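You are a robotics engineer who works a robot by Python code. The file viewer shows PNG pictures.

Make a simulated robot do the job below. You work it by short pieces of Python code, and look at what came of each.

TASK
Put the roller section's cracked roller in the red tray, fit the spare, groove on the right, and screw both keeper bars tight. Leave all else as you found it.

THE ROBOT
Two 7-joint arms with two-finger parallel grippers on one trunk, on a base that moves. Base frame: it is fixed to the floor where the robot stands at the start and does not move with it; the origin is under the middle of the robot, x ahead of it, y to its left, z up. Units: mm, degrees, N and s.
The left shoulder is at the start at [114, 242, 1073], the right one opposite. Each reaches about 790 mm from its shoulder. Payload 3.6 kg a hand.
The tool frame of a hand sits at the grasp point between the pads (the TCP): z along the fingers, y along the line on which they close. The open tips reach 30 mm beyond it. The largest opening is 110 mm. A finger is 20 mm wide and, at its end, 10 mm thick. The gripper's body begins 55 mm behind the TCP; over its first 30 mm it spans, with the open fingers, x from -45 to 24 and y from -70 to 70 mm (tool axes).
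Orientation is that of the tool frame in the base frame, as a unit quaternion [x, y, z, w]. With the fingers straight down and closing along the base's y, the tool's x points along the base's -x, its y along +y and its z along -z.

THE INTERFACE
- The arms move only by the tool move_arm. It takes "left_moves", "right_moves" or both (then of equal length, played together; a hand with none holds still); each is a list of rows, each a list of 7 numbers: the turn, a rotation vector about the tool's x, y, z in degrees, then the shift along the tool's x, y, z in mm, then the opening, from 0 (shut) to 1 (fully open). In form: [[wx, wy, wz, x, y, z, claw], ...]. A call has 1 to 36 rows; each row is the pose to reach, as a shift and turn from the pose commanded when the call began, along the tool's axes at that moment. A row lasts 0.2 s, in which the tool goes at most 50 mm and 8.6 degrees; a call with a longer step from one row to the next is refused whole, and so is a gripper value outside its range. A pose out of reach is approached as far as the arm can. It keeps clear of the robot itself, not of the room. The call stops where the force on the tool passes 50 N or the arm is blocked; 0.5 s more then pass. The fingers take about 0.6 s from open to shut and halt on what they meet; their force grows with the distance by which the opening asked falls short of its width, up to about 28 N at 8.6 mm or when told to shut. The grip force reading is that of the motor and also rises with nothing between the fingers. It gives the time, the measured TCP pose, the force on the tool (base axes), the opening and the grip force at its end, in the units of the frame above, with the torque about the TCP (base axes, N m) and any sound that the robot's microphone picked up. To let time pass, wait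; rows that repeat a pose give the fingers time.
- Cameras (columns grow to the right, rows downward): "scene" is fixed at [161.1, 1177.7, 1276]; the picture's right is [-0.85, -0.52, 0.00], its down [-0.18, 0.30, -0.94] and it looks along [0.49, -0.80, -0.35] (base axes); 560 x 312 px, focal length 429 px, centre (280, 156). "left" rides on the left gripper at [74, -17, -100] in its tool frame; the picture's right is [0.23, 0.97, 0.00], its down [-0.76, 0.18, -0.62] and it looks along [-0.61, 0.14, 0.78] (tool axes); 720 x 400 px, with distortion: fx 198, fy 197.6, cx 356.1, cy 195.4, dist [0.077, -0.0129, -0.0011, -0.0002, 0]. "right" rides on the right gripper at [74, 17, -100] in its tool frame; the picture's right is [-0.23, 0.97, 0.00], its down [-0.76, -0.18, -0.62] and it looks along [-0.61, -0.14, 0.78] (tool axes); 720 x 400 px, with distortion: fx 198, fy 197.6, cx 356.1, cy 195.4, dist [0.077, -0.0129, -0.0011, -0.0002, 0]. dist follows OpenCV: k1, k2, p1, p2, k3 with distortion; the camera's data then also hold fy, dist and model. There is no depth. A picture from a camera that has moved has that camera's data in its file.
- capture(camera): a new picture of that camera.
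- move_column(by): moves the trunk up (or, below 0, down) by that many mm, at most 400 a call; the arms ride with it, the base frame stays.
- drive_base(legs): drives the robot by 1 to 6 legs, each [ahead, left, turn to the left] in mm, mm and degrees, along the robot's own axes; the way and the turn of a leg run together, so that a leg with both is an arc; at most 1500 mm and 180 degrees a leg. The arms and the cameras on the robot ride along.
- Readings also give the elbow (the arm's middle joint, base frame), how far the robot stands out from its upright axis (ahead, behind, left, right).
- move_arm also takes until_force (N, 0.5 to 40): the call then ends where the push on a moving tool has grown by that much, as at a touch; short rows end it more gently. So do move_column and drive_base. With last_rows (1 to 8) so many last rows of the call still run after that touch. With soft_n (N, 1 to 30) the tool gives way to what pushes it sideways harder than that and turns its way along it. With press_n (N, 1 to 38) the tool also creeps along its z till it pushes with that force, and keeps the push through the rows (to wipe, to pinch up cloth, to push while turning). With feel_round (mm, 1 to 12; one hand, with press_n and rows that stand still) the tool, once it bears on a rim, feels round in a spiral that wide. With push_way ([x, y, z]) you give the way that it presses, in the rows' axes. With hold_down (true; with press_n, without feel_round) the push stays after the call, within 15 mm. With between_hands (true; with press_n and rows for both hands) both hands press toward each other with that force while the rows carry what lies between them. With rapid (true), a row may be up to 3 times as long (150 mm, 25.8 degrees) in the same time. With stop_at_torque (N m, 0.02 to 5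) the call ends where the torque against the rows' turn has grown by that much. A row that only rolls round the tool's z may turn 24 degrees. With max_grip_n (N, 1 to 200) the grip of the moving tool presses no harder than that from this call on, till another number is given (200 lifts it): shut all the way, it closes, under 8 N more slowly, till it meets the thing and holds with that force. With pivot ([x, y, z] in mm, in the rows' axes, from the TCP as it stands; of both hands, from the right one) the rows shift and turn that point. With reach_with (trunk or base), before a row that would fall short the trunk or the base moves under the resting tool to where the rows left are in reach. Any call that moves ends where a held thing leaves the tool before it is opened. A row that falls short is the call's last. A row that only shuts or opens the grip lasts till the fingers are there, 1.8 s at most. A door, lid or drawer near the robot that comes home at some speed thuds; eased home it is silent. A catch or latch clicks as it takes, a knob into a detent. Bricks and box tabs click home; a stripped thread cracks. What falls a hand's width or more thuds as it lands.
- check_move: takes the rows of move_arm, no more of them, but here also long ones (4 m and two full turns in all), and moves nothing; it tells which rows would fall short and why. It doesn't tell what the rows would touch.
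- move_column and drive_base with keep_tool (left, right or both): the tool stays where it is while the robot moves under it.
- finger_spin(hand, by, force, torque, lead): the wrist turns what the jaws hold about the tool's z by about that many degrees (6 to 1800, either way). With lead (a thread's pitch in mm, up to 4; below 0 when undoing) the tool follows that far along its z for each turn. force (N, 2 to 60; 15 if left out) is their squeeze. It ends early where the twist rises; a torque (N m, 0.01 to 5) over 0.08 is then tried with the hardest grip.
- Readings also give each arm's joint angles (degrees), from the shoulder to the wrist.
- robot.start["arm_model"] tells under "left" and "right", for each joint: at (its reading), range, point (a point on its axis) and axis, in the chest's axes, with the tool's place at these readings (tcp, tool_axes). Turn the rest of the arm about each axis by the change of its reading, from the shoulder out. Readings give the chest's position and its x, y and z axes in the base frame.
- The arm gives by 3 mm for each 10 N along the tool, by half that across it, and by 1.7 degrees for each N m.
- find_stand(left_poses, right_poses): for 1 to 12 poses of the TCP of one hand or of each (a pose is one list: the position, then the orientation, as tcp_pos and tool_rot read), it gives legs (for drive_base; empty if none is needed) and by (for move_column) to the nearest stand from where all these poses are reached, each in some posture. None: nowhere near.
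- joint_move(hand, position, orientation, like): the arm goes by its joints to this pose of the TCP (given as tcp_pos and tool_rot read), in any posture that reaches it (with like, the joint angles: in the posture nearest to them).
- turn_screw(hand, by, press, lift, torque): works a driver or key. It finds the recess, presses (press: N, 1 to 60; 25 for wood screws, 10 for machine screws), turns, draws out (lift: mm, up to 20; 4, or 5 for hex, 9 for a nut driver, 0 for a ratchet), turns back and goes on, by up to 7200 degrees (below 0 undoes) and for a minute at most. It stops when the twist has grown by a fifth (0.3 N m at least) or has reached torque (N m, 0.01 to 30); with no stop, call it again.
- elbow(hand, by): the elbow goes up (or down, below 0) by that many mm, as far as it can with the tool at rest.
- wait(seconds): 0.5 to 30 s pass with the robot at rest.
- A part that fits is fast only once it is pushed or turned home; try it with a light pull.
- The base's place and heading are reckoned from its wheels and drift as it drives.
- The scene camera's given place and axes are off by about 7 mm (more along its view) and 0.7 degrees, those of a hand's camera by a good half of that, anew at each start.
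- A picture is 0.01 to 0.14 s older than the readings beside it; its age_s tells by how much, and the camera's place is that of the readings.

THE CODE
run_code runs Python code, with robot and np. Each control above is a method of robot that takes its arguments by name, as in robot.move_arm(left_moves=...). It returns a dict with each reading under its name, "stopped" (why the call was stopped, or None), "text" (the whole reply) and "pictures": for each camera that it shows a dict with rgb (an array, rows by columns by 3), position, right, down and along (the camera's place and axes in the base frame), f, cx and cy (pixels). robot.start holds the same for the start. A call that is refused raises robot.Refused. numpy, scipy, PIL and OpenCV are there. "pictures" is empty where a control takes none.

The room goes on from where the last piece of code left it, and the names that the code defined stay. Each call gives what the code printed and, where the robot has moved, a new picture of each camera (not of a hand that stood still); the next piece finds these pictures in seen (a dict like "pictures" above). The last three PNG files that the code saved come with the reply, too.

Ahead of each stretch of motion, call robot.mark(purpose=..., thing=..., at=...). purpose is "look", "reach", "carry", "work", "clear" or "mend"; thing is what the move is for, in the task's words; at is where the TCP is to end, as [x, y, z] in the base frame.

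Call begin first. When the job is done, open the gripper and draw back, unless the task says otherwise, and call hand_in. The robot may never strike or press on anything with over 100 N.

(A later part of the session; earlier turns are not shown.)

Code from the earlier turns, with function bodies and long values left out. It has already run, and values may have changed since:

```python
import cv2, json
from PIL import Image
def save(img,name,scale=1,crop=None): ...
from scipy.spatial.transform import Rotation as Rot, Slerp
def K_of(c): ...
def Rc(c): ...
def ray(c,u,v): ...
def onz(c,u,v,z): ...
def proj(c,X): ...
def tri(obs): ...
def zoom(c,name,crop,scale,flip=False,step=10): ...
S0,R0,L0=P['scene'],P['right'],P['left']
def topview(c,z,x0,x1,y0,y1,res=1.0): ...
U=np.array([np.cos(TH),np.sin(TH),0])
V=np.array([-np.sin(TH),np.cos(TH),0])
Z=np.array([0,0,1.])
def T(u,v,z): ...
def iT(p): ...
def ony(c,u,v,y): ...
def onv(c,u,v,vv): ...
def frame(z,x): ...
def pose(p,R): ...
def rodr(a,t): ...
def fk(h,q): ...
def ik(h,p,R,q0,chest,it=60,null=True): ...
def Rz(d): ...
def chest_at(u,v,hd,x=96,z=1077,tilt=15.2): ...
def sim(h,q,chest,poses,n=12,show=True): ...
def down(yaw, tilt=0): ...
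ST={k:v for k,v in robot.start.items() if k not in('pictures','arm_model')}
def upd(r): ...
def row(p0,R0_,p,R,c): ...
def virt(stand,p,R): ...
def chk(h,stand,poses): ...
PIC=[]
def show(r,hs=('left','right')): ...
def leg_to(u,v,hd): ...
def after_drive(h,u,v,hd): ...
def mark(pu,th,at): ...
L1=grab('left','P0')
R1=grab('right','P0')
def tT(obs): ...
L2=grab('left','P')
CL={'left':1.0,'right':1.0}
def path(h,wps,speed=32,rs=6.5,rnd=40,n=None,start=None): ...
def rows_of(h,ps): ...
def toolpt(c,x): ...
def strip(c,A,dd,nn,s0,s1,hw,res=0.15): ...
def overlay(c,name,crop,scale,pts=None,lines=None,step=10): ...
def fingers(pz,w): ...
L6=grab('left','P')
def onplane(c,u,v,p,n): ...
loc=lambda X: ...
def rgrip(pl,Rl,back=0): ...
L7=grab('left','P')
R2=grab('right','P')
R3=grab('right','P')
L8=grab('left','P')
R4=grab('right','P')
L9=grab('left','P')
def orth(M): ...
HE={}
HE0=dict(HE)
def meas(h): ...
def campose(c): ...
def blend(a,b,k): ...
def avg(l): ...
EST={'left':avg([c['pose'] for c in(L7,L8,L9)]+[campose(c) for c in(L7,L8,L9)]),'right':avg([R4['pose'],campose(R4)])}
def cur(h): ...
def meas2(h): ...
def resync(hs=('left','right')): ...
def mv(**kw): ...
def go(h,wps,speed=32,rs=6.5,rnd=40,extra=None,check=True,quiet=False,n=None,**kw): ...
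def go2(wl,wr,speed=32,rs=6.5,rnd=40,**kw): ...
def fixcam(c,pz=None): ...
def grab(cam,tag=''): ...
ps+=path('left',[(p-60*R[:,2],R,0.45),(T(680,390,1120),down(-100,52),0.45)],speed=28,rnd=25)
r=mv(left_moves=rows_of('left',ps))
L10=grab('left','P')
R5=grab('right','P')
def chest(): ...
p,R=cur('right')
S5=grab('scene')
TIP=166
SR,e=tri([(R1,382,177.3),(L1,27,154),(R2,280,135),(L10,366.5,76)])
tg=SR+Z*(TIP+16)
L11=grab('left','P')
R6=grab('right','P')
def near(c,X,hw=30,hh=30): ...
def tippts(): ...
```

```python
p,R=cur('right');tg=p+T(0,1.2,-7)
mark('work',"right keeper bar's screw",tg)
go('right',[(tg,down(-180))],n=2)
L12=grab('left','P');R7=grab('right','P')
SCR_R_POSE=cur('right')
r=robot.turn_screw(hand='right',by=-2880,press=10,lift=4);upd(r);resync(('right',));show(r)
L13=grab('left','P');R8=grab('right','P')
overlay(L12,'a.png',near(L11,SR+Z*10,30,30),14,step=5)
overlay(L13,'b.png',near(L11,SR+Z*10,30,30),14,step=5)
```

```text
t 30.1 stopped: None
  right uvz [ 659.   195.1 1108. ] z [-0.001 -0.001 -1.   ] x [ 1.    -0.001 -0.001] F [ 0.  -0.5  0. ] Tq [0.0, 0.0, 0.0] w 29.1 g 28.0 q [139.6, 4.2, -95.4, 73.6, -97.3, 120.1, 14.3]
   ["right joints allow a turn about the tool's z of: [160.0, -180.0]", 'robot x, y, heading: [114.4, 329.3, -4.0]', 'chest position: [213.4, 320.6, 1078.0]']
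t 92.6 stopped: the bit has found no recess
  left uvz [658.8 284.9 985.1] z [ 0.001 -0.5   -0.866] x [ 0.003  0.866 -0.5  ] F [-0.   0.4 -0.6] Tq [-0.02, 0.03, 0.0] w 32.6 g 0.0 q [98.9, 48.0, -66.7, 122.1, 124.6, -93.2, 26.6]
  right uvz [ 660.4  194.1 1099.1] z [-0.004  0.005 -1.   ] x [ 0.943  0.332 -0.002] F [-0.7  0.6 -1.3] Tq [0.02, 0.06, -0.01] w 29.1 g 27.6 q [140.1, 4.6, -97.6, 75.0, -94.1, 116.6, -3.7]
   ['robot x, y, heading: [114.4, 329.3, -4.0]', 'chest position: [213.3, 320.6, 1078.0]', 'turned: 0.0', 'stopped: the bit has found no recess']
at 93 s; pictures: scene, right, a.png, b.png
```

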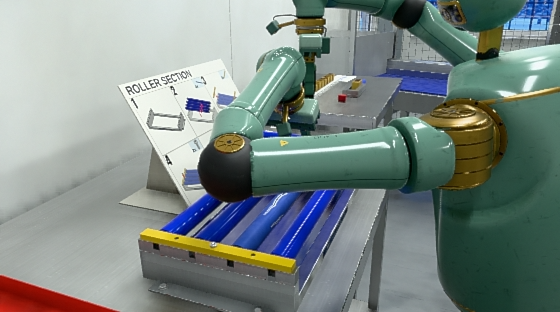

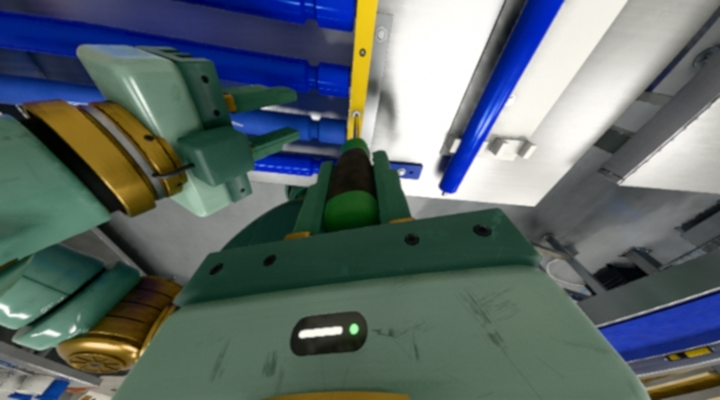

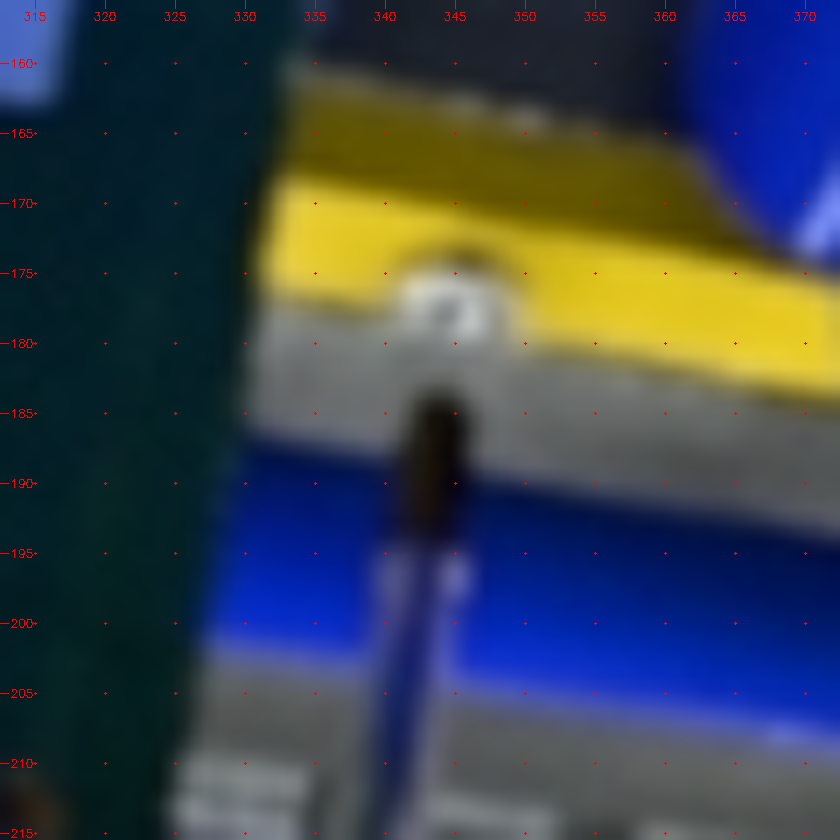

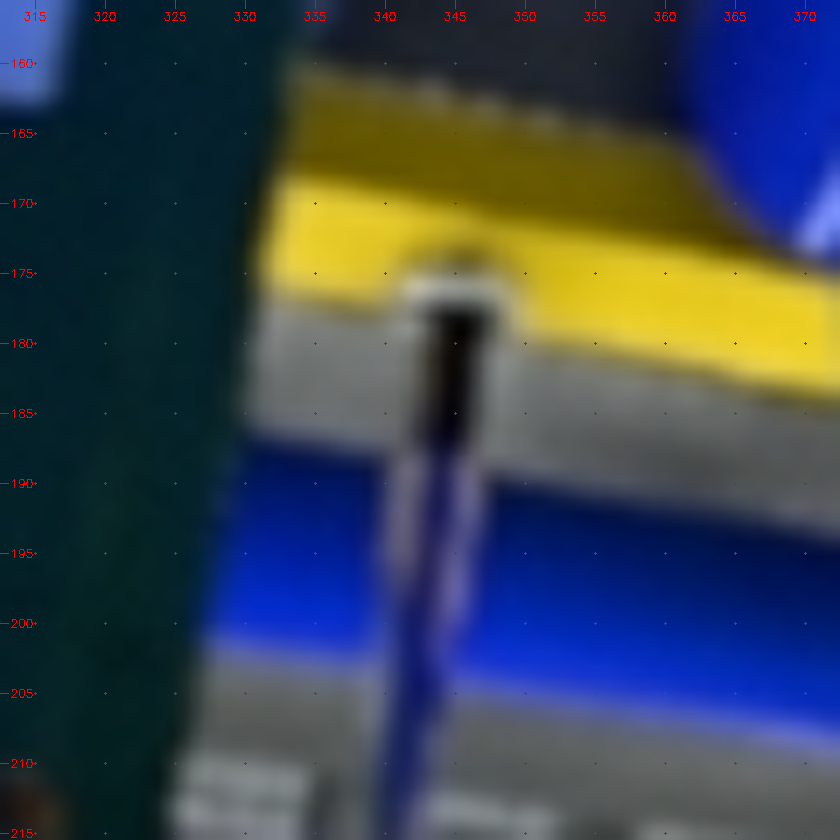

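```python
print(r['text'])
def multi(cam,n=8):
    c=grab(cam);ims=[c['rgb'].astype(float)]+[robot.capture(camera=cam)['pictures'][cam]['rgb'].astype(float) for i in range(n-1)]
    print('noise',np.std(ims,0).mean());c['rgb']=np.mean(ims,0).round().astype('u1');return c
def crop(c,box,s):
    x0,y0,x1,y1=box;return cv2.resize(np.array(c['rgb'])[y0:y1,x0:x1],None,fx=s,fy=s,interpolation=cv2.INTER_LANCZOS4)
R9=multi('right')
Image.fromarray(np.hstack([crop(c,(338,95,374,141),14) for c in (R6,R7,R9)])).save('a.png')
Image.fromarray(np.hstack([crop(L10,(612,12,668,68),12),crop(L2,(115,90,171,146),12)[::-1,::-1]])).save('b.png')
Image.fromarray(np.hstack([crop(L10,(348,68,382,114),14),crop(L12,(328,165,362,211),14),crop(L1,(386,124,420,170),14)])).save('c.png')
```

```text
time: 92.6
left_tcp_pos: [595.2, 400.1, 985.2]
left_tool_rot: [0.62, 0.74, -0.164, 0.2]
left_wrist_force: [-0.1, 0.4, -0.6]
left_mean force: [-0.05, 0.01, 0.04]
left_torque: [-0.02, 0.03, 0.0]
left_grip_width: 32.6
left_grasp_force: 0.0
left_joint angles: [98.9, 48.0, -66.7, 122.1, 124.6, -93.2, 26.6]
left_elbow: [495.4, 754.2, 1059.1]
right_tcp_pos: [614.1, 311.7, 1099.1]
right_tool_rot: [0.966, 0.257, -0.002, -0.003]
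right_wrist_force: [-0.8, 0.5, -1.3]
right_mean force: [0.08, -0.07, 2.92]
right_torque: [0.02, 0.06, -0.01]
right_grip_width: 29.1
right_grasp_force: 27.6
right_joint angles: [140.1, 4.6, -97.6, 75.0, -94.1, 116.6, -3.7]
right_elbow: [469.6, 60.8, 1248.7]
trunk travel left (down, up): [-190.0, 573.0]
robot x, y, heading: [114.4, 329.3, -4.0]
stands out: [592.0, 311.0, 527.0, 305.0]
chest position: [213.3, 320.6, 1078.0]
chest axes: [[0.9619, -0.0733, -0.2635], [0.0759, 0.9971, -0.0001], [0.2628, -0.0199, 0.9646]]
turned: 0.0
stopped: the bit has found no recess
noise 3.0121463266330224
at 93 s; pictures: a.png, b.png, c.png
```

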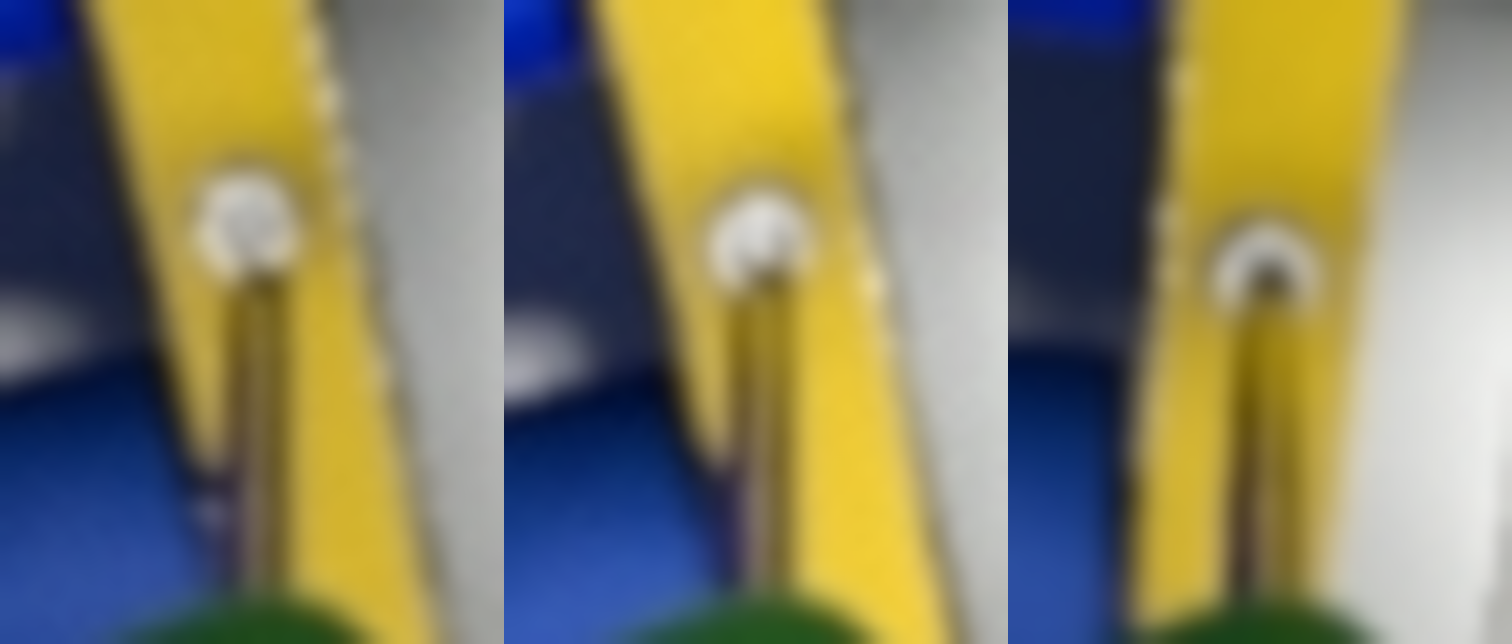

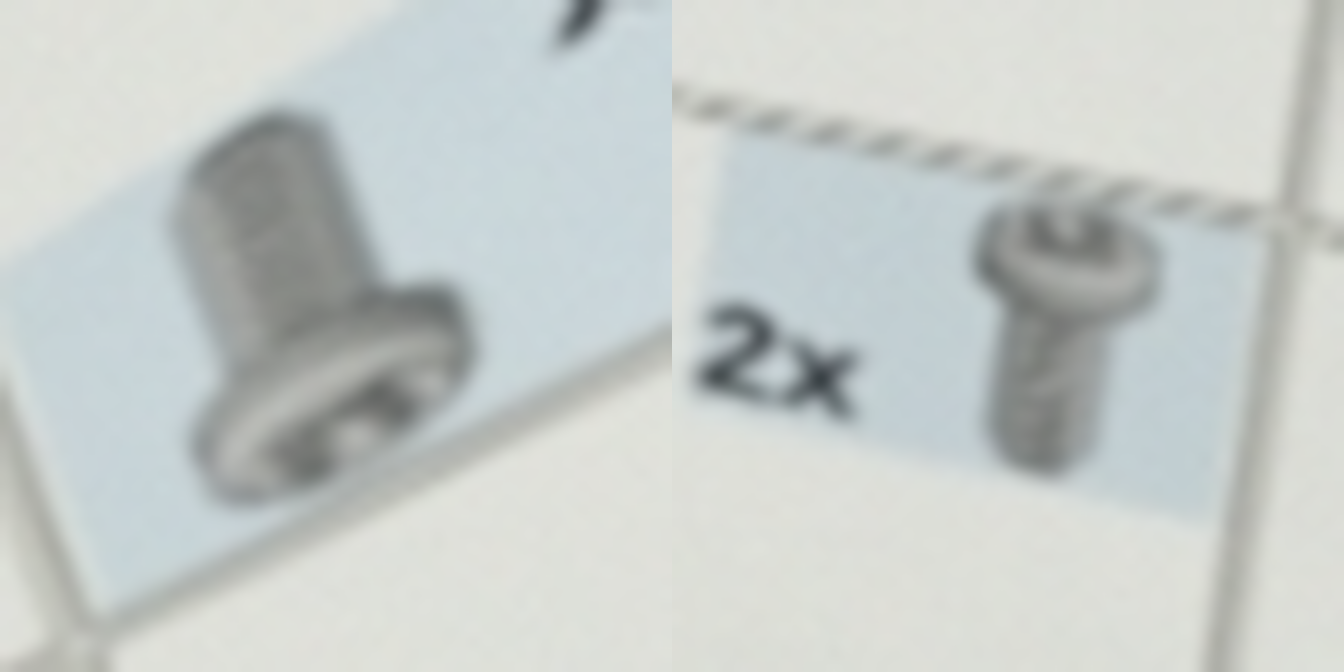

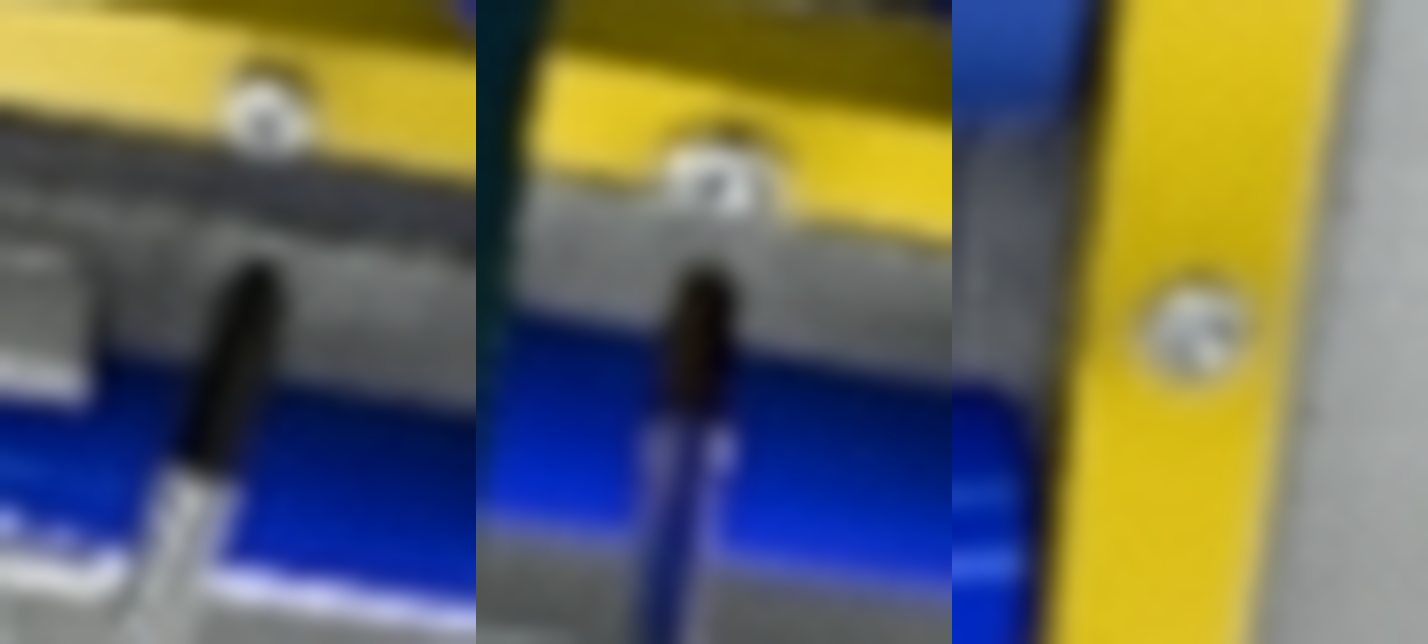

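```python
def show(r,hs=('left','right')):
    upd(r); print('t',r['time'],'stopped:',r['stopped'])
    for h in hs:
        p,R=meas(h); print(' ',h,'uvz',iT(p).round(1),'est',iT(cur(h)[0]).round(1),'z',iT(R[:,2]).round(3),'x',iT(R[:,0]).round(3),'F',iT(r[h+'_wrist_force']).round(1),('Fm',iT(r[h+'_mean force']).round(2)) if h+'_mean force' in r else '','Tq',iT(r[h+'_torque']).round(2),'w',r[h+'_grip_width'],'g',r[h+'_grasp_force'],'q',r[h+'_joint angles'])
    std=('time','trunk','stands','chest','robot x')+tuple(h+'_'+k for h in('left','right') for k in('tcp_pos','tool_rot','wrist_force','torque','grip_width','grasp_force','joint angles','elbow','mean force'))
    print('  ',[l for l in r['text'].split('\n') if not l.startswith(std)])
mark('work',"right keeper bar's screw",cur('right')[0])
rows=[[0,0,0,0,0,0,0]]*2+[[0,0,-6.*k,0,0,0,0] for k in range(1,19)]
r=mv(right_moves=rows,press_n=12,stop_at_torque=0.2);show(r,('right',))
L14=grab('left','P')
overlay(L14,'b.png',near(L11,SR+Z*10,30,30),14,step=5)
```

```text
t 97.5 stopped: None
  right uvz [ 657.8  194.3 1098.1] est [ 658.1  194.1 1098.4] z [-0.005  0.01  -1.   ] x [-0.606  0.795  0.011] F [-2.4 -0.5 12. ]  Tq [-0.07  0.35 -0.01] w 29.1 g 28.0 q [140.9, 4.9, -99.0, 75.6, -91.9, 114.8, -110.9]
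   ["right joints allow a turn about the tool's z of: [280.0, -60.0]"]
at 98 s; pictures: scene, right, b.png
```

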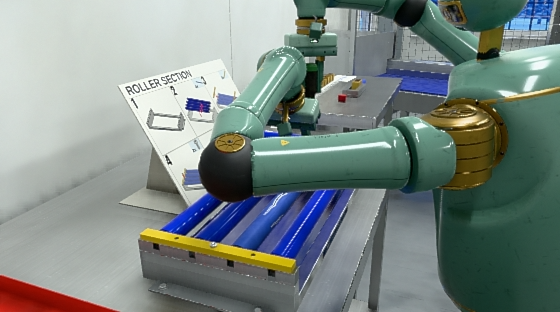

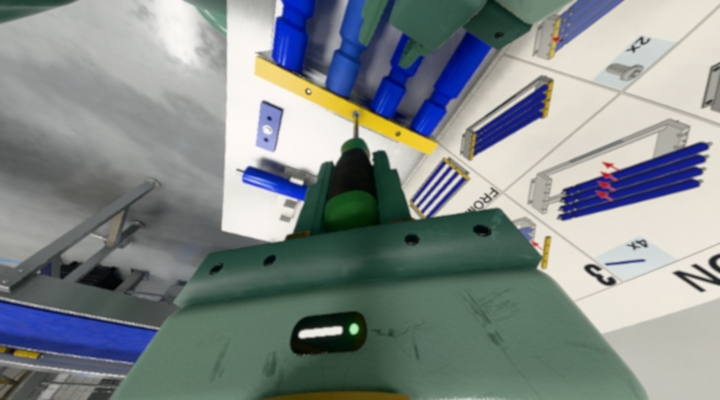

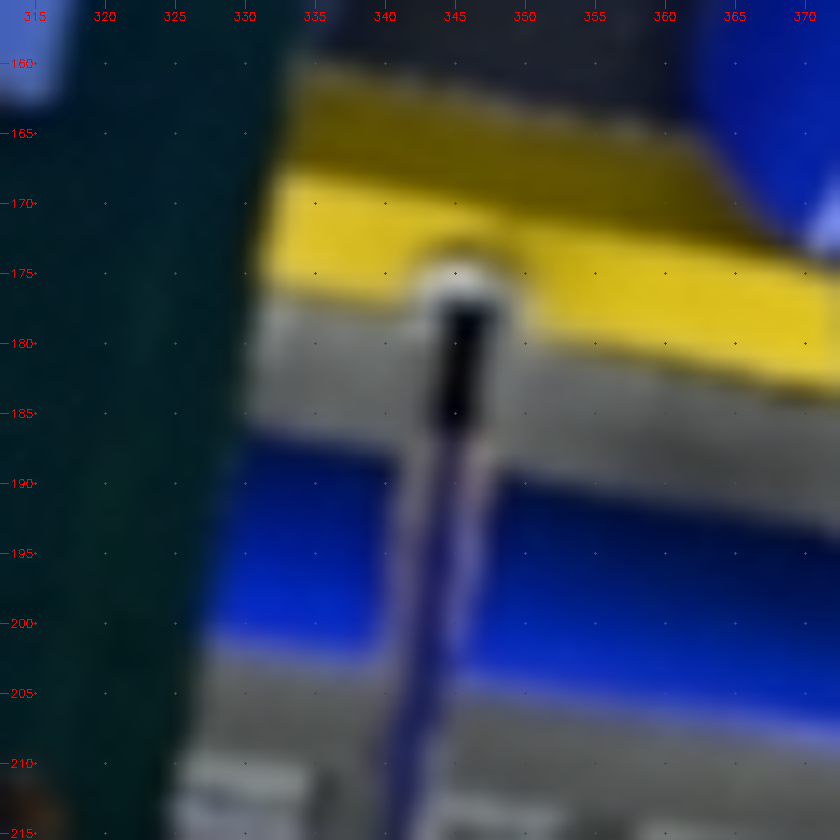

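```python
PIV=np.array([-1.3,0.5,166.])
def latF(r):
    # sideways force at the tip, from the torque about the TCP (tool axes)
    p,R=meas('right');F=R.T@np.array(r['right_wrist_force']);M=R.T@np.array(r['right_torque'])
    fx=(M[1]+PIV[0]*F[2])/PIV[2];fy=(-M[0]+PIV[1]*F[2])/PIV[2]
    return np.array([fx,fy,F[2]]),M
def back_stroke(r,deg,lift=5.5,gain=0.8,level=False):
    f,M=latF(r);p,R=meas('right')
    up=lift+0.3*max(0,-f[2]);sh=np.array([f[0]*gain,f[1]*gain,-up])
    W=Rot.identity()
    if level:
        Rcmd=R@Rot.from_rotvec(-np.radians(1.7)*M*[1,1,0]).as_matrix();W=Rot.from_rotvec(np.cross([0,0,1],Rcmd.T@(-Z)))
    rw=lambda a,s:list(map(float,np.r_[np.degrees((W*Rot.from_rotvec([0,0,np.radians(a)])).as_rotvec()),s,0]))
    n=int(np.ceil(abs(deg)/23.))
    rows=[rw(0,sh*[1,1,0.5]),rw(0,sh)]+[rw(deg*k/n,sh) for k in range(1,n+1)]+[rw(deg,sh+[0,0,lift-0.5])]
    return mv(right_moves=rows,pivot=list(PIV))
def turn_stroke(deg,press=10,step=22.,**kw):
    s=np.sign(deg);a=[0,8,20];n=int(np.ceil((abs(deg)-20)/step));a+=list(np.linspace(20,abs(deg),n+1)[1:])
    return mv(right_moves=[[0,0,float(s*x),0,0,0,0] for x in a],pivot=list(PIV),press_n=press,**kw)
def brief(r):
    f,M=latF(r);p,R=meas2('right');print(r['time'],r['stopped'],'tip',iT(p+R@PIV).round(1),'z',iT(R[:,2]).round(3),'f',f.round(1),'Mz',M[2].round(2),'q7',r['right_joint angles'][6])
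for i in range(3):
    r=back_stroke(r,150-ST['right_joint angles'][6],level=(i==0));brief(r)
    r=turn_stroke(-300);brief(r)
    if r['stopped'] or np.linalg.norm(latF(r)[0][:2])>3: break
L15=grab('left','P')
Image.fromarray(np.hstack([crop(c,(328,160,362,206),14) for c in (L12,L14,L15)])).save('a.png')
```

```text
100.8 None tip [661.7 193.9 935.1] z [-0.002 -0.011 -1.   ] f [ 0.1 -0.  -8.8] Mz 0.01 q7 147.7
104.5 None tip [658.9 195.2 932.6] z [-0.01  -0.004 -1.   ] f [ 0.1 -0.  -8.6] Mz 0.02 q7 -151.5
108.4 None tip [661.  194.3 935.2] z [-0.001 -0.007 -1.   ] f [ 0.1 -0.  -8.7] Mz 0.03 q7 149.9
112.3 None tip [658.4 194.5 932.6] z [-0.008 -0.008 -1.   ] f [ 0.1 -0.  -9.9] Mz -0.01 q7 -149.5
116.2 None tip [661.  193.3 935.9] z [-0.003 -0.003 -1.   ] f [ 0.1 -0.  -8.7] Mz 0.03 q7 149.4
119.9 None tip [658.3 195.6 933.9] z [-0.006  0.001 -1.   ] f [  0.1  -0.  -12.2] Mz 0.02 q7 -150.3
at 120 s; pictures: scene, right, a.png
```

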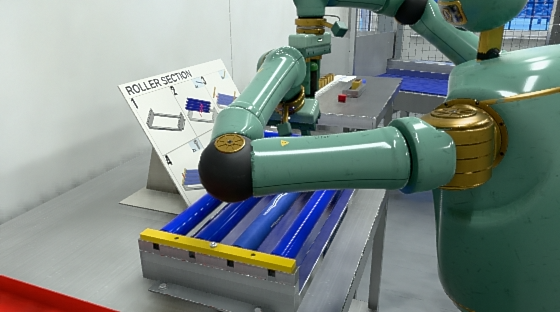

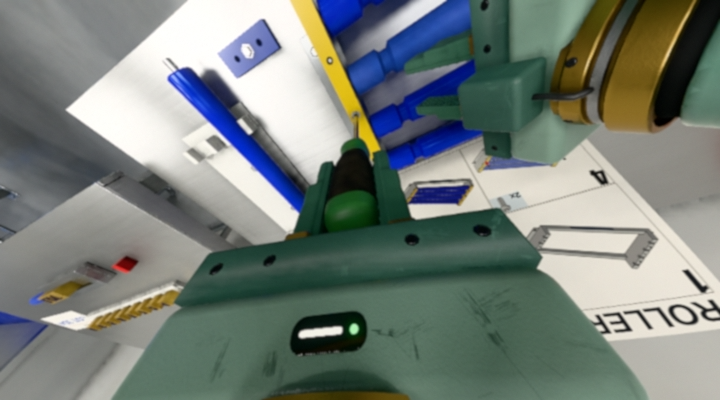

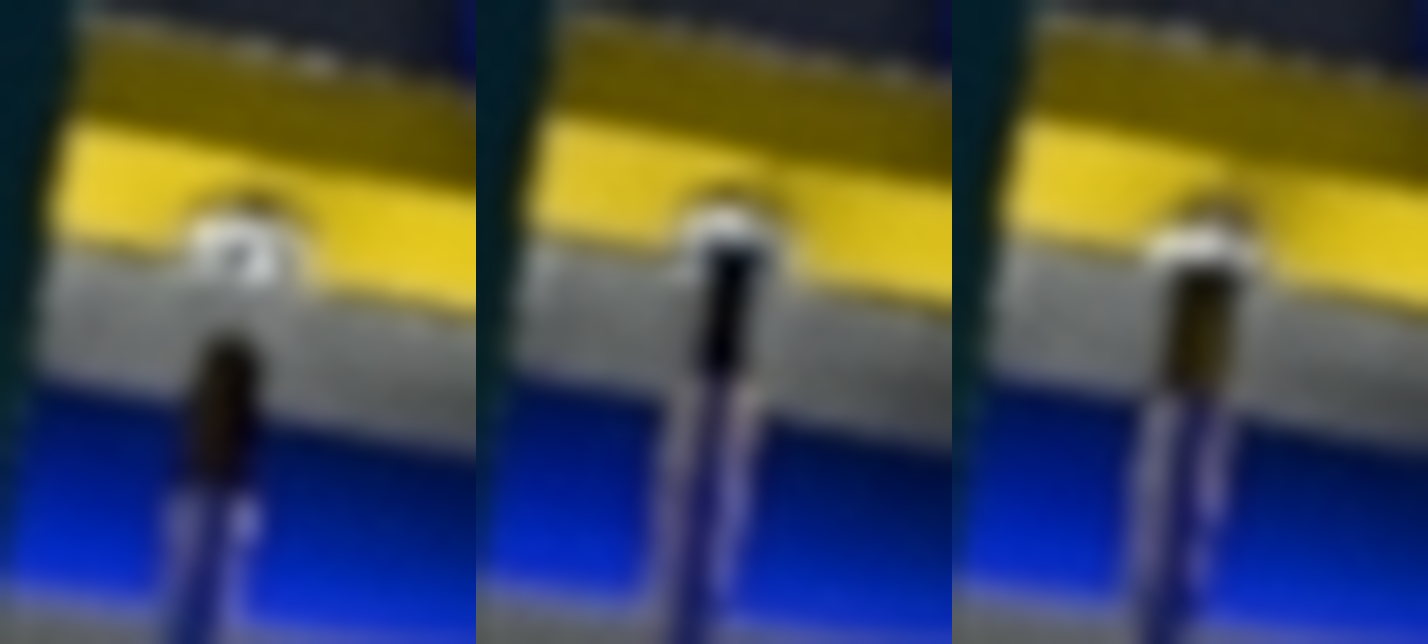

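```python
def latF(r):
    p,R=meas('right');F=R.T@np.array(r['right_wrist_force']);M=R.T@np.array(r['right_torque'])
    fx=(1000*M[1]+PIV[0]*F[2])/PIV[2];fy=(-1000*M[0]+PIV[1]*F[2])/PIV[2]
    return np.array([fx,fy,F[2]]),M
def brief(r):
    f,M=latF(r);p,R=meas2('right');print(r['time'],r['stopped'],'tip',iT(p+R@PIV).round(1),'z',iT(R[:,2]).round(3),'f(uvz)',iT(R@f).round(1),'Mz',M[2].round(2),'q7',r['right_joint angles'][6],[l for l in r['text'].split('\n') if 'sound' in l or 'hear' in l])
brief(r)
ims=[L15]
for i in range(4):
    r=back_stroke(r,270,gain=0.6);brief(r)
    r=turn_stroke(-270);brief(r);ims.append(grab('left','P'))
    if r['stopped'] or np.linalg.norm(latF(r)[0][:2])>3: break
Image.fromarray(np.hstack([crop(c,(334,165,356,200),14) for c in ims])).save('a.png')
```

```text
119.9 None tip [658.3 195.6 933.9] z [-0.006  0.001 -1.   ] f(uvz) [-1.9  0.  12.2] Mz 0.02 q7 -150.3 []
123.2 None tip [659.4 193.6 936.2] z [-0.006 -0.01  -1.   ] f(uvz) [-0.6 -1.9  7.5] Mz 0.02 q7 118.7 []
126.7 None tip [658.8 195.1 933.6] z [-0.006 -0.001 -1.   ] f(uvz) [-0.7  0.1  7.3] Mz -0.0 q7 -149.9 []
130.1 None tip [658.3 194.4 933.4] z [-0.01  -0.008 -1.   ] f(uvz) [-1.  -0.3  5.3] Mz -0.03 q7 119.2 []
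133.8 None tip [658.2 194.3 934.5] z [-0.006 -0.008 -1.   ] f(uvz) [-0.8 -0.4  7.4] Mz 0.01 q7 -150.1 []
137.3 None tip [657.3 194.  934.8] z [-0.003 -0.007 -1.   ] f(uvz) [ 0.  -0.3  3.8] Mz 0.03 q7 119.8 []
140.8 None tip [658.7 194.7 935.3] z [-0.004 -0.006 -1.   ] f(uvz) [-0.4 -0.  10.4] Mz 0.04 q7 -149.8 []
144.3 None tip [658.4 195.3 935.7] z [-0.011 -0.003 -1.   ] f(uvz) [-1.1  0.1  0.7] Mz 0.01 q7 118.9 []
147.8 None tip [658.6 193.8 936.5] z [ 0.001 -0.008 -1.   ] f(uvz) [-0.3 -0.1  8.7] Mz 0.02 q7 -149.8 []
at 148 s; pictures: scene, a.png
```

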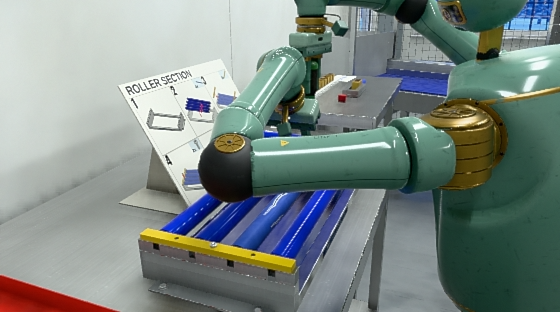

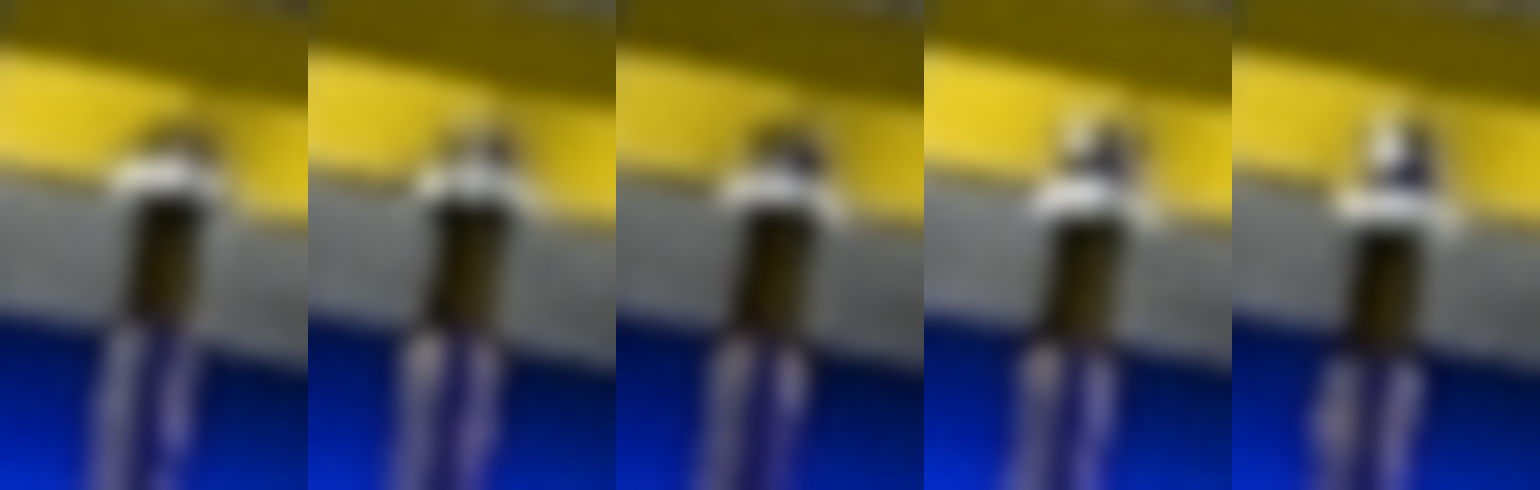

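```python
from scipy.ndimage import map_coordinates
def prof(c,X,z0=-6,z1=30):
    zs=np.arange(z0,z1,0.1);side=np.cross(Z,X-c['position']);side/=np.linalg.norm(side);out=0
    for s in(-1,0,1):
        uv=proj(c,X+zs[:,None]*Z+s*side);out=out+map_coordinates(c['rgb'][...,2].astype(float),[uv[:,1],uv[:,0]],order=3)/3
    return zs,out
def headz(c,X):
    zs,o=prof(c,X);k=np.argmin(np.convolve(o,np.ones(80)/80,'valid'))+40
    g=np.gradient(o);a=max(0,k-110);i=a+np.argmin(g[a:k]);j=k+np.argmax(g[k:k+100]);return round(zs[i],1),round(zs[j],1)
SRp=T(658.4,194.8,933)
print([headz(c,SRp) for c in [L14]+ims])
last=headz(ims[-1],SRp)[0];ims=ims[-1:]
for i in range(4):
    r=back_stroke(r,270,gain=0.5);brief(r)
    r=turn_stroke(-270,press=8);brief(r);ims.append(grab('left','P'));hz=headz(ims[-1],SRp);print(hz)
    if r['stopped'] or np.linalg.norm(latF(r)[0][:2])>3 or hz[0]-last<0.25: break
    last=hz[0]
Image.fromarray(np.hstack([crop(c,(334,165,356,200),14) for c in ims])).save('a.png')
```

```text
[(np.float64(-1.5), np.float64(10.6)), (np.float64(0.3), np.float64(12.5)), (np.float64(1.2), np.float64(13.6)), (np.float64(1.9), np.float64(14.6)), (np.float64(2.7), np.float64(15.2)), (np.float64(3.6), np.float64(15.9))]
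151.2 None tip [658.6 194.6 936.1] z [-0.008 -0.001 -1.   ] f(uvz) [-0.9  0.3  1.3] Mz -0.0 q7 119.2 []
154.8 None tip [659.  194.1 937. ] z [-0.001 -0.004 -1.   ] f(uvz) [0.2 0.2 6.2] Mz 0.01 q7 -150.2 []
(np.float64(4.4), np.float64(16.6))
158.4 None tip [659.8 194.6 936.7] z [-0.001 -0.011 -1.   ] f(uvz) [-0.  -0.5  1.1] Mz -0.03 q7 119.4 []
161.9 None tip [658.5 193.7 936.9] z [-0.002 -0.009 -1.   ] f(uvz) [-1.  -0.5  9.1] Mz -0.03 q7 -150.1 []
(np.float64(4.0), np.float64(16.6))
at 162 s; pictures: scene, a.png
```

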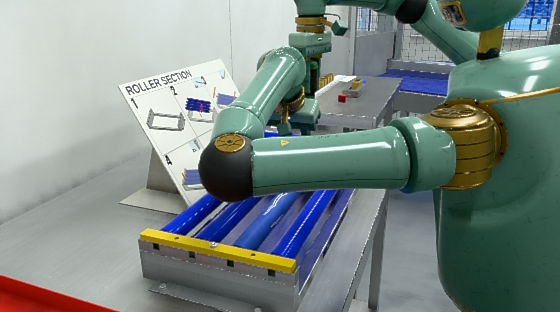

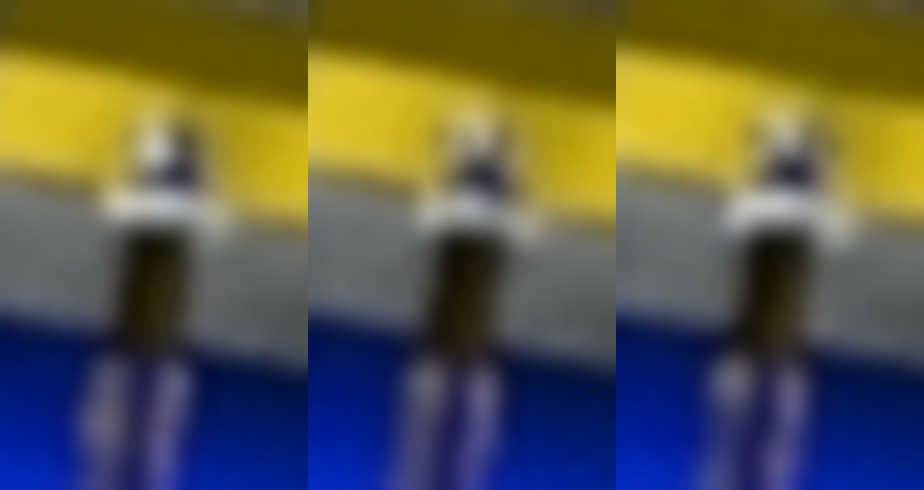

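```python
R10=grab('right','P')
PTS={'Rn':T(594.5,194.5,929),'Rf':T(722.5,194.5,929),'Ln':T(594.5,655,929),'Lf':T(722.5,655,929),'B1':T(537,108,859),'B2':T(537,72,859)}
def blob(c,X,rad=7,res=0.2,it=3):
    X=X.copy()
    for k in range(it):
        g=np.arange(-rad,rad+1e-6,res);G=X+g[:,None,None]*U+g[None,:,None]*V
        if ((G.reshape(-1,3)-c['position'])@c['along']).min()<20: return None
        Q=(X-c['position'])@Rc(c)
        if np.hypot(Q[0],Q[1])/Q[2]>2.1: return None
        uv=proj(c,G.reshape(-1,3)).reshape(len(g),len(g),2).astype('f4');H,W=c['rgb'].shape[:2]
        if uv.min()<0 or uv[...,0].max()>W-1 or uv[...,1].max()>H-1: return None
        im=cv2.remap(np.array(c['rgb']),uv[...,0],uv[...,1],cv2.INTER_CUBIC)
        gr=im.max(2).astype(float);rr=np.hypot(g[:,None],g[None,:])
        bg=np.median(gr[(rr>rad-1.5)&(rr<rad)]);w=np.clip((bg-gr)/bg-0.12,0,0.2)*(rr<rad)
        if w.sum()<5: return None
        X=X+U*(w*g[:,None]).sum()/w.sum()+V*(w*g[None,:]).sum()/w.sum()
    return proj(c,X)[0],im,X
views=dict(L1=L1,L2=L2,L7=L7,L10=L10,L11=L11,R1=R1,R2=R2,R3=R3,R6=R6,R8=R8,R10=R10)
OBS=[];sheet=np.zeros((len(PTS)*100,len(views)*100,3),'u1')
for j,(vn,c) in enumerate(views.items()):
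    for i,(pn,X) in enumerate(PTS.items()):
        b=blob(c,X)
        if b is None: continue
        im=b[1];ring=np.median(im[5:12,25:45].reshape(-1,3),0)
        ok=(ring[2]>ring[0]*1.3 and ring[2]>ring[1]*1.2) if pn[0]=='B' else (ring[0]>130 and ring[2]<0.75*ring[0])
        im=cv2.resize(im,(98,98));cv2.putText(im,vn+pn+('' if ok else ' x'),(0,10),0,0.35,(255,0,0),1);sheet[i*100:i*100+98,j*100:j*100+98]=im
        if ok: OBS.append((vn,pn,b[0]));print(vn,pn,iT(b[2]).round(1))
Image.fromarray(sheet).save('a.png')
Image.fromarray(np.vstack([crop(L1,(200,205,520,280),5),crop(R1,(200,215,520,290),5)])).save('b.png')
```

```text
L1 Rf [721.8 193.2 929. ]
L1 Ln [593.8 656.  929. ]
L1 Lf [720.2 655.9 929. ]
L2 Lf [724.2 654.9 929. ]
L10 Rn [593.3 193.4 929. ]
L10 Rf [720.1 194.2 929. ]
L10 B1 [537.6 100.9 859. ]
L11 Rn [594.9 194.8 929. ]
L11 B1 [548.2 110.5 859. ]
R1 Rn [595.6 191.7 929. ]
R1 Rf [720.9 192.2 929. ]
R1 B1 [540.9 109.  859. ]
R1 B2 [541.1  69.4 859. ]
R2 Rn [598.9 195.8 929. ]
R2 Rf [725.8 197.1 929. ]
R2 Lf [724.2 658.3 929. ]
R2 B1 [544. 114. 859.]
R2 B2 [544.1  74.3 859. ]
R3 Rn [598.5 196.  929. ]
R3 Rf [724.6 196.6 929. ]
R3 Lf [723.7 658.2 929. ]
R3 B1 [543.7 114.  859. ]
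R6 Rf [718.7 196.1 929. ]
R6 Lf [718.5 653.  929. ]
R6 B1 [536.1 113.8 859. ]
R6 B2 [536.1  74.2 859. ]
R8 Rf [719.  195.2 929. ]
R8 B2 [536.4  72.7 859. ]
R10 Rn [596.5 190.8 929. ]
R10 B1 [540.9 107.6 859. ]
R10 B2 [541.1  67.9 859. ]
at 162 s; pictures: a.png, b.png
```

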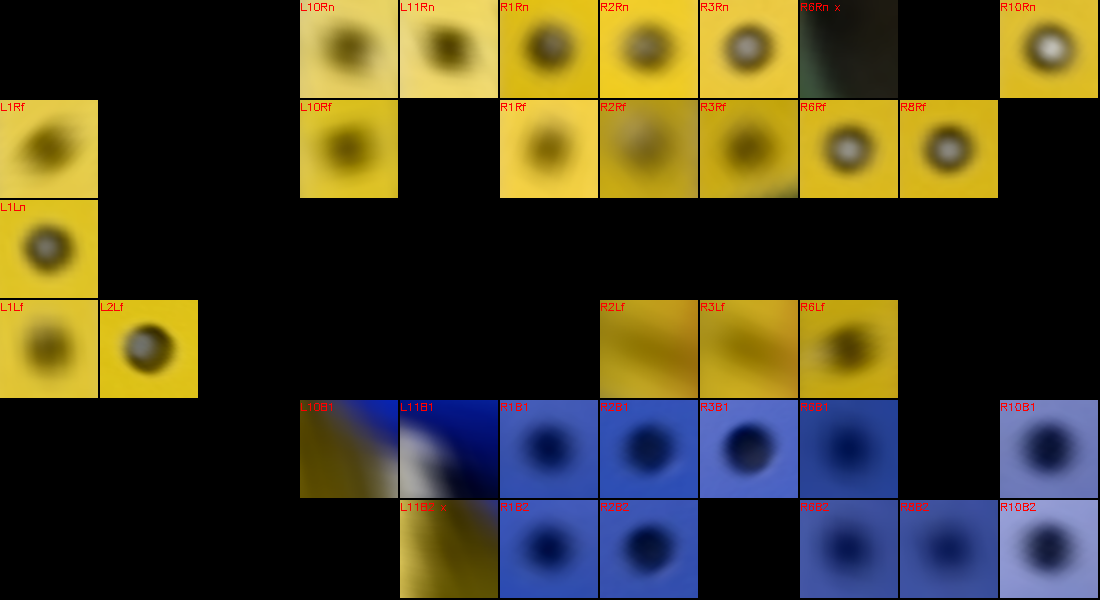

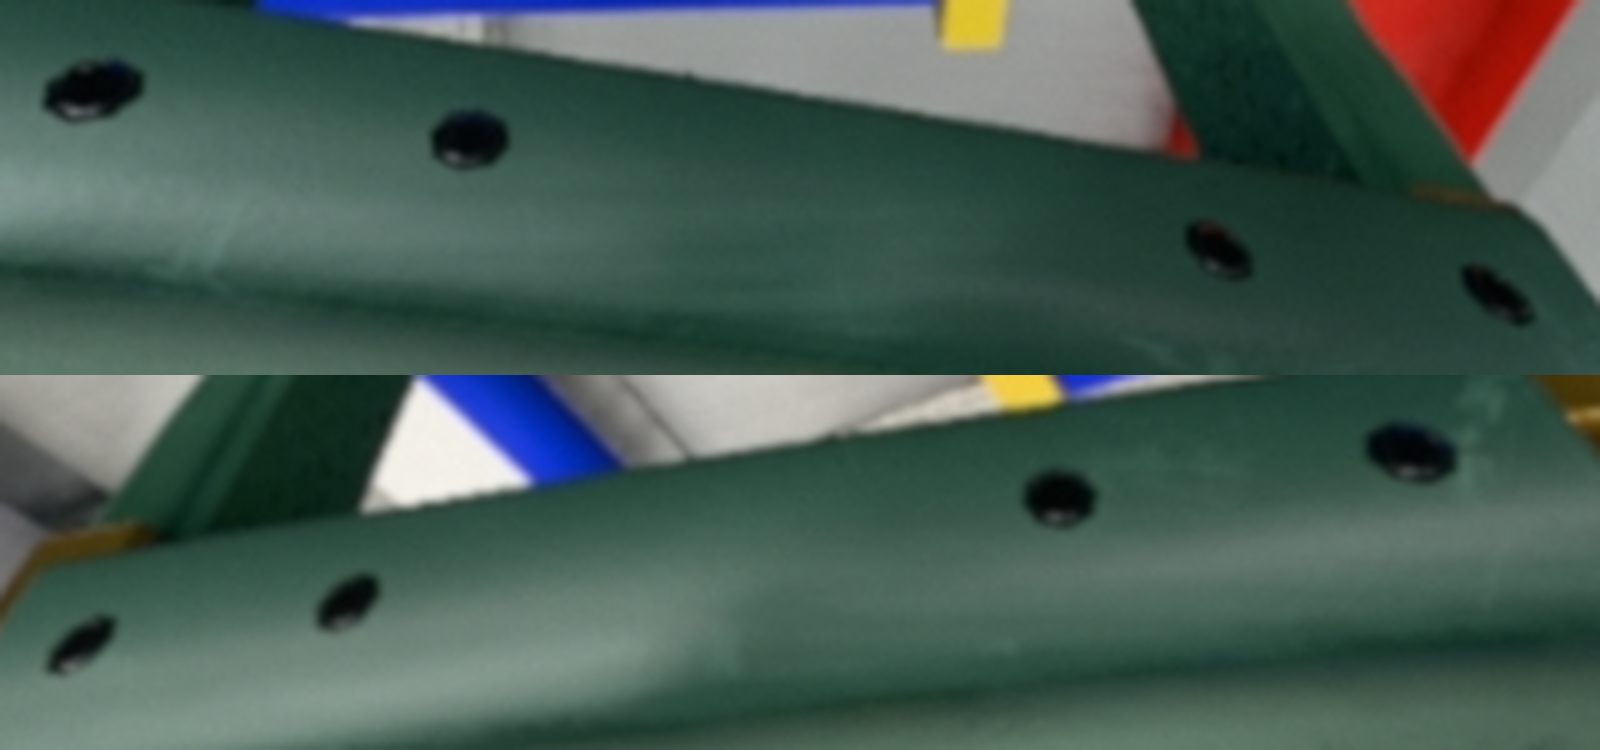

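```python
bad={('L10','B1'),('L11','B1'),('R2','Lf'),('R3','Lf')}
OBS=[o for o in OBS if (o[0],o[1]) not in bad]
CO=T(885,455,972);Cu=-V;Cv=-T(0.5,0,0.866)
def cardpt(a,b): return CO+np.multiply.outer(a,Cu)+np.multiply.outer(b,Cv)
res=0.5;aa,bb=np.meshgrid(np.arange(-10,430,res),np.arange(-165,150,res))
def projfast(c,X):
    Q=(X-c['position'])@Rc(c); a=Q[...,0]/Q[...,2]; b=Q[...,1]/Q[...,2]; r2=a*a+b*b
    k=np.array(c.get('dist',np.zeros(5)),float);f=1+k[0]*r2+k[1]*r2*r2
    u=c['f']*(a*f+2*k[2]*a*b+k[3]*(r2+2*a*a))+c['cx']; v=c.get('fy',c['f'])*(b*f+k[2]*(r2+2*b*b)+2*k[3]*a*b)+c['cy']
    bd=(Q[...,2]<=0)|(r2>5); return np.where(bd,-50,u),np.where(bd,-50,v)
def warp(c,G):
    u,v=projfast(c,G);return cv2.remap(np.array(c['rgb']),u.astype('f4'),v.astype('f4'),cv2.INTER_CUBIC)
views.update(L6=L6)
G=cardpt(aa,bb);rect={k:warp(c,G) for k,c in views.items()}
ks=list(rect);ims=[]
for k in ks:
    im=cv2.resize(rect[k],None,fx=0.45,fy=0.45,interpolation=cv2.INTER_AREA);cv2.putText(im,k,(5,20),0,0.7,(255,0,0),2);ims.append(im)
Image.fromarray(np.vstack([np.hstack(ims[i:i+4]) for i in(0,4,8)])).save('a.png')
```

```text
at 162 s; pictures: a.png
```

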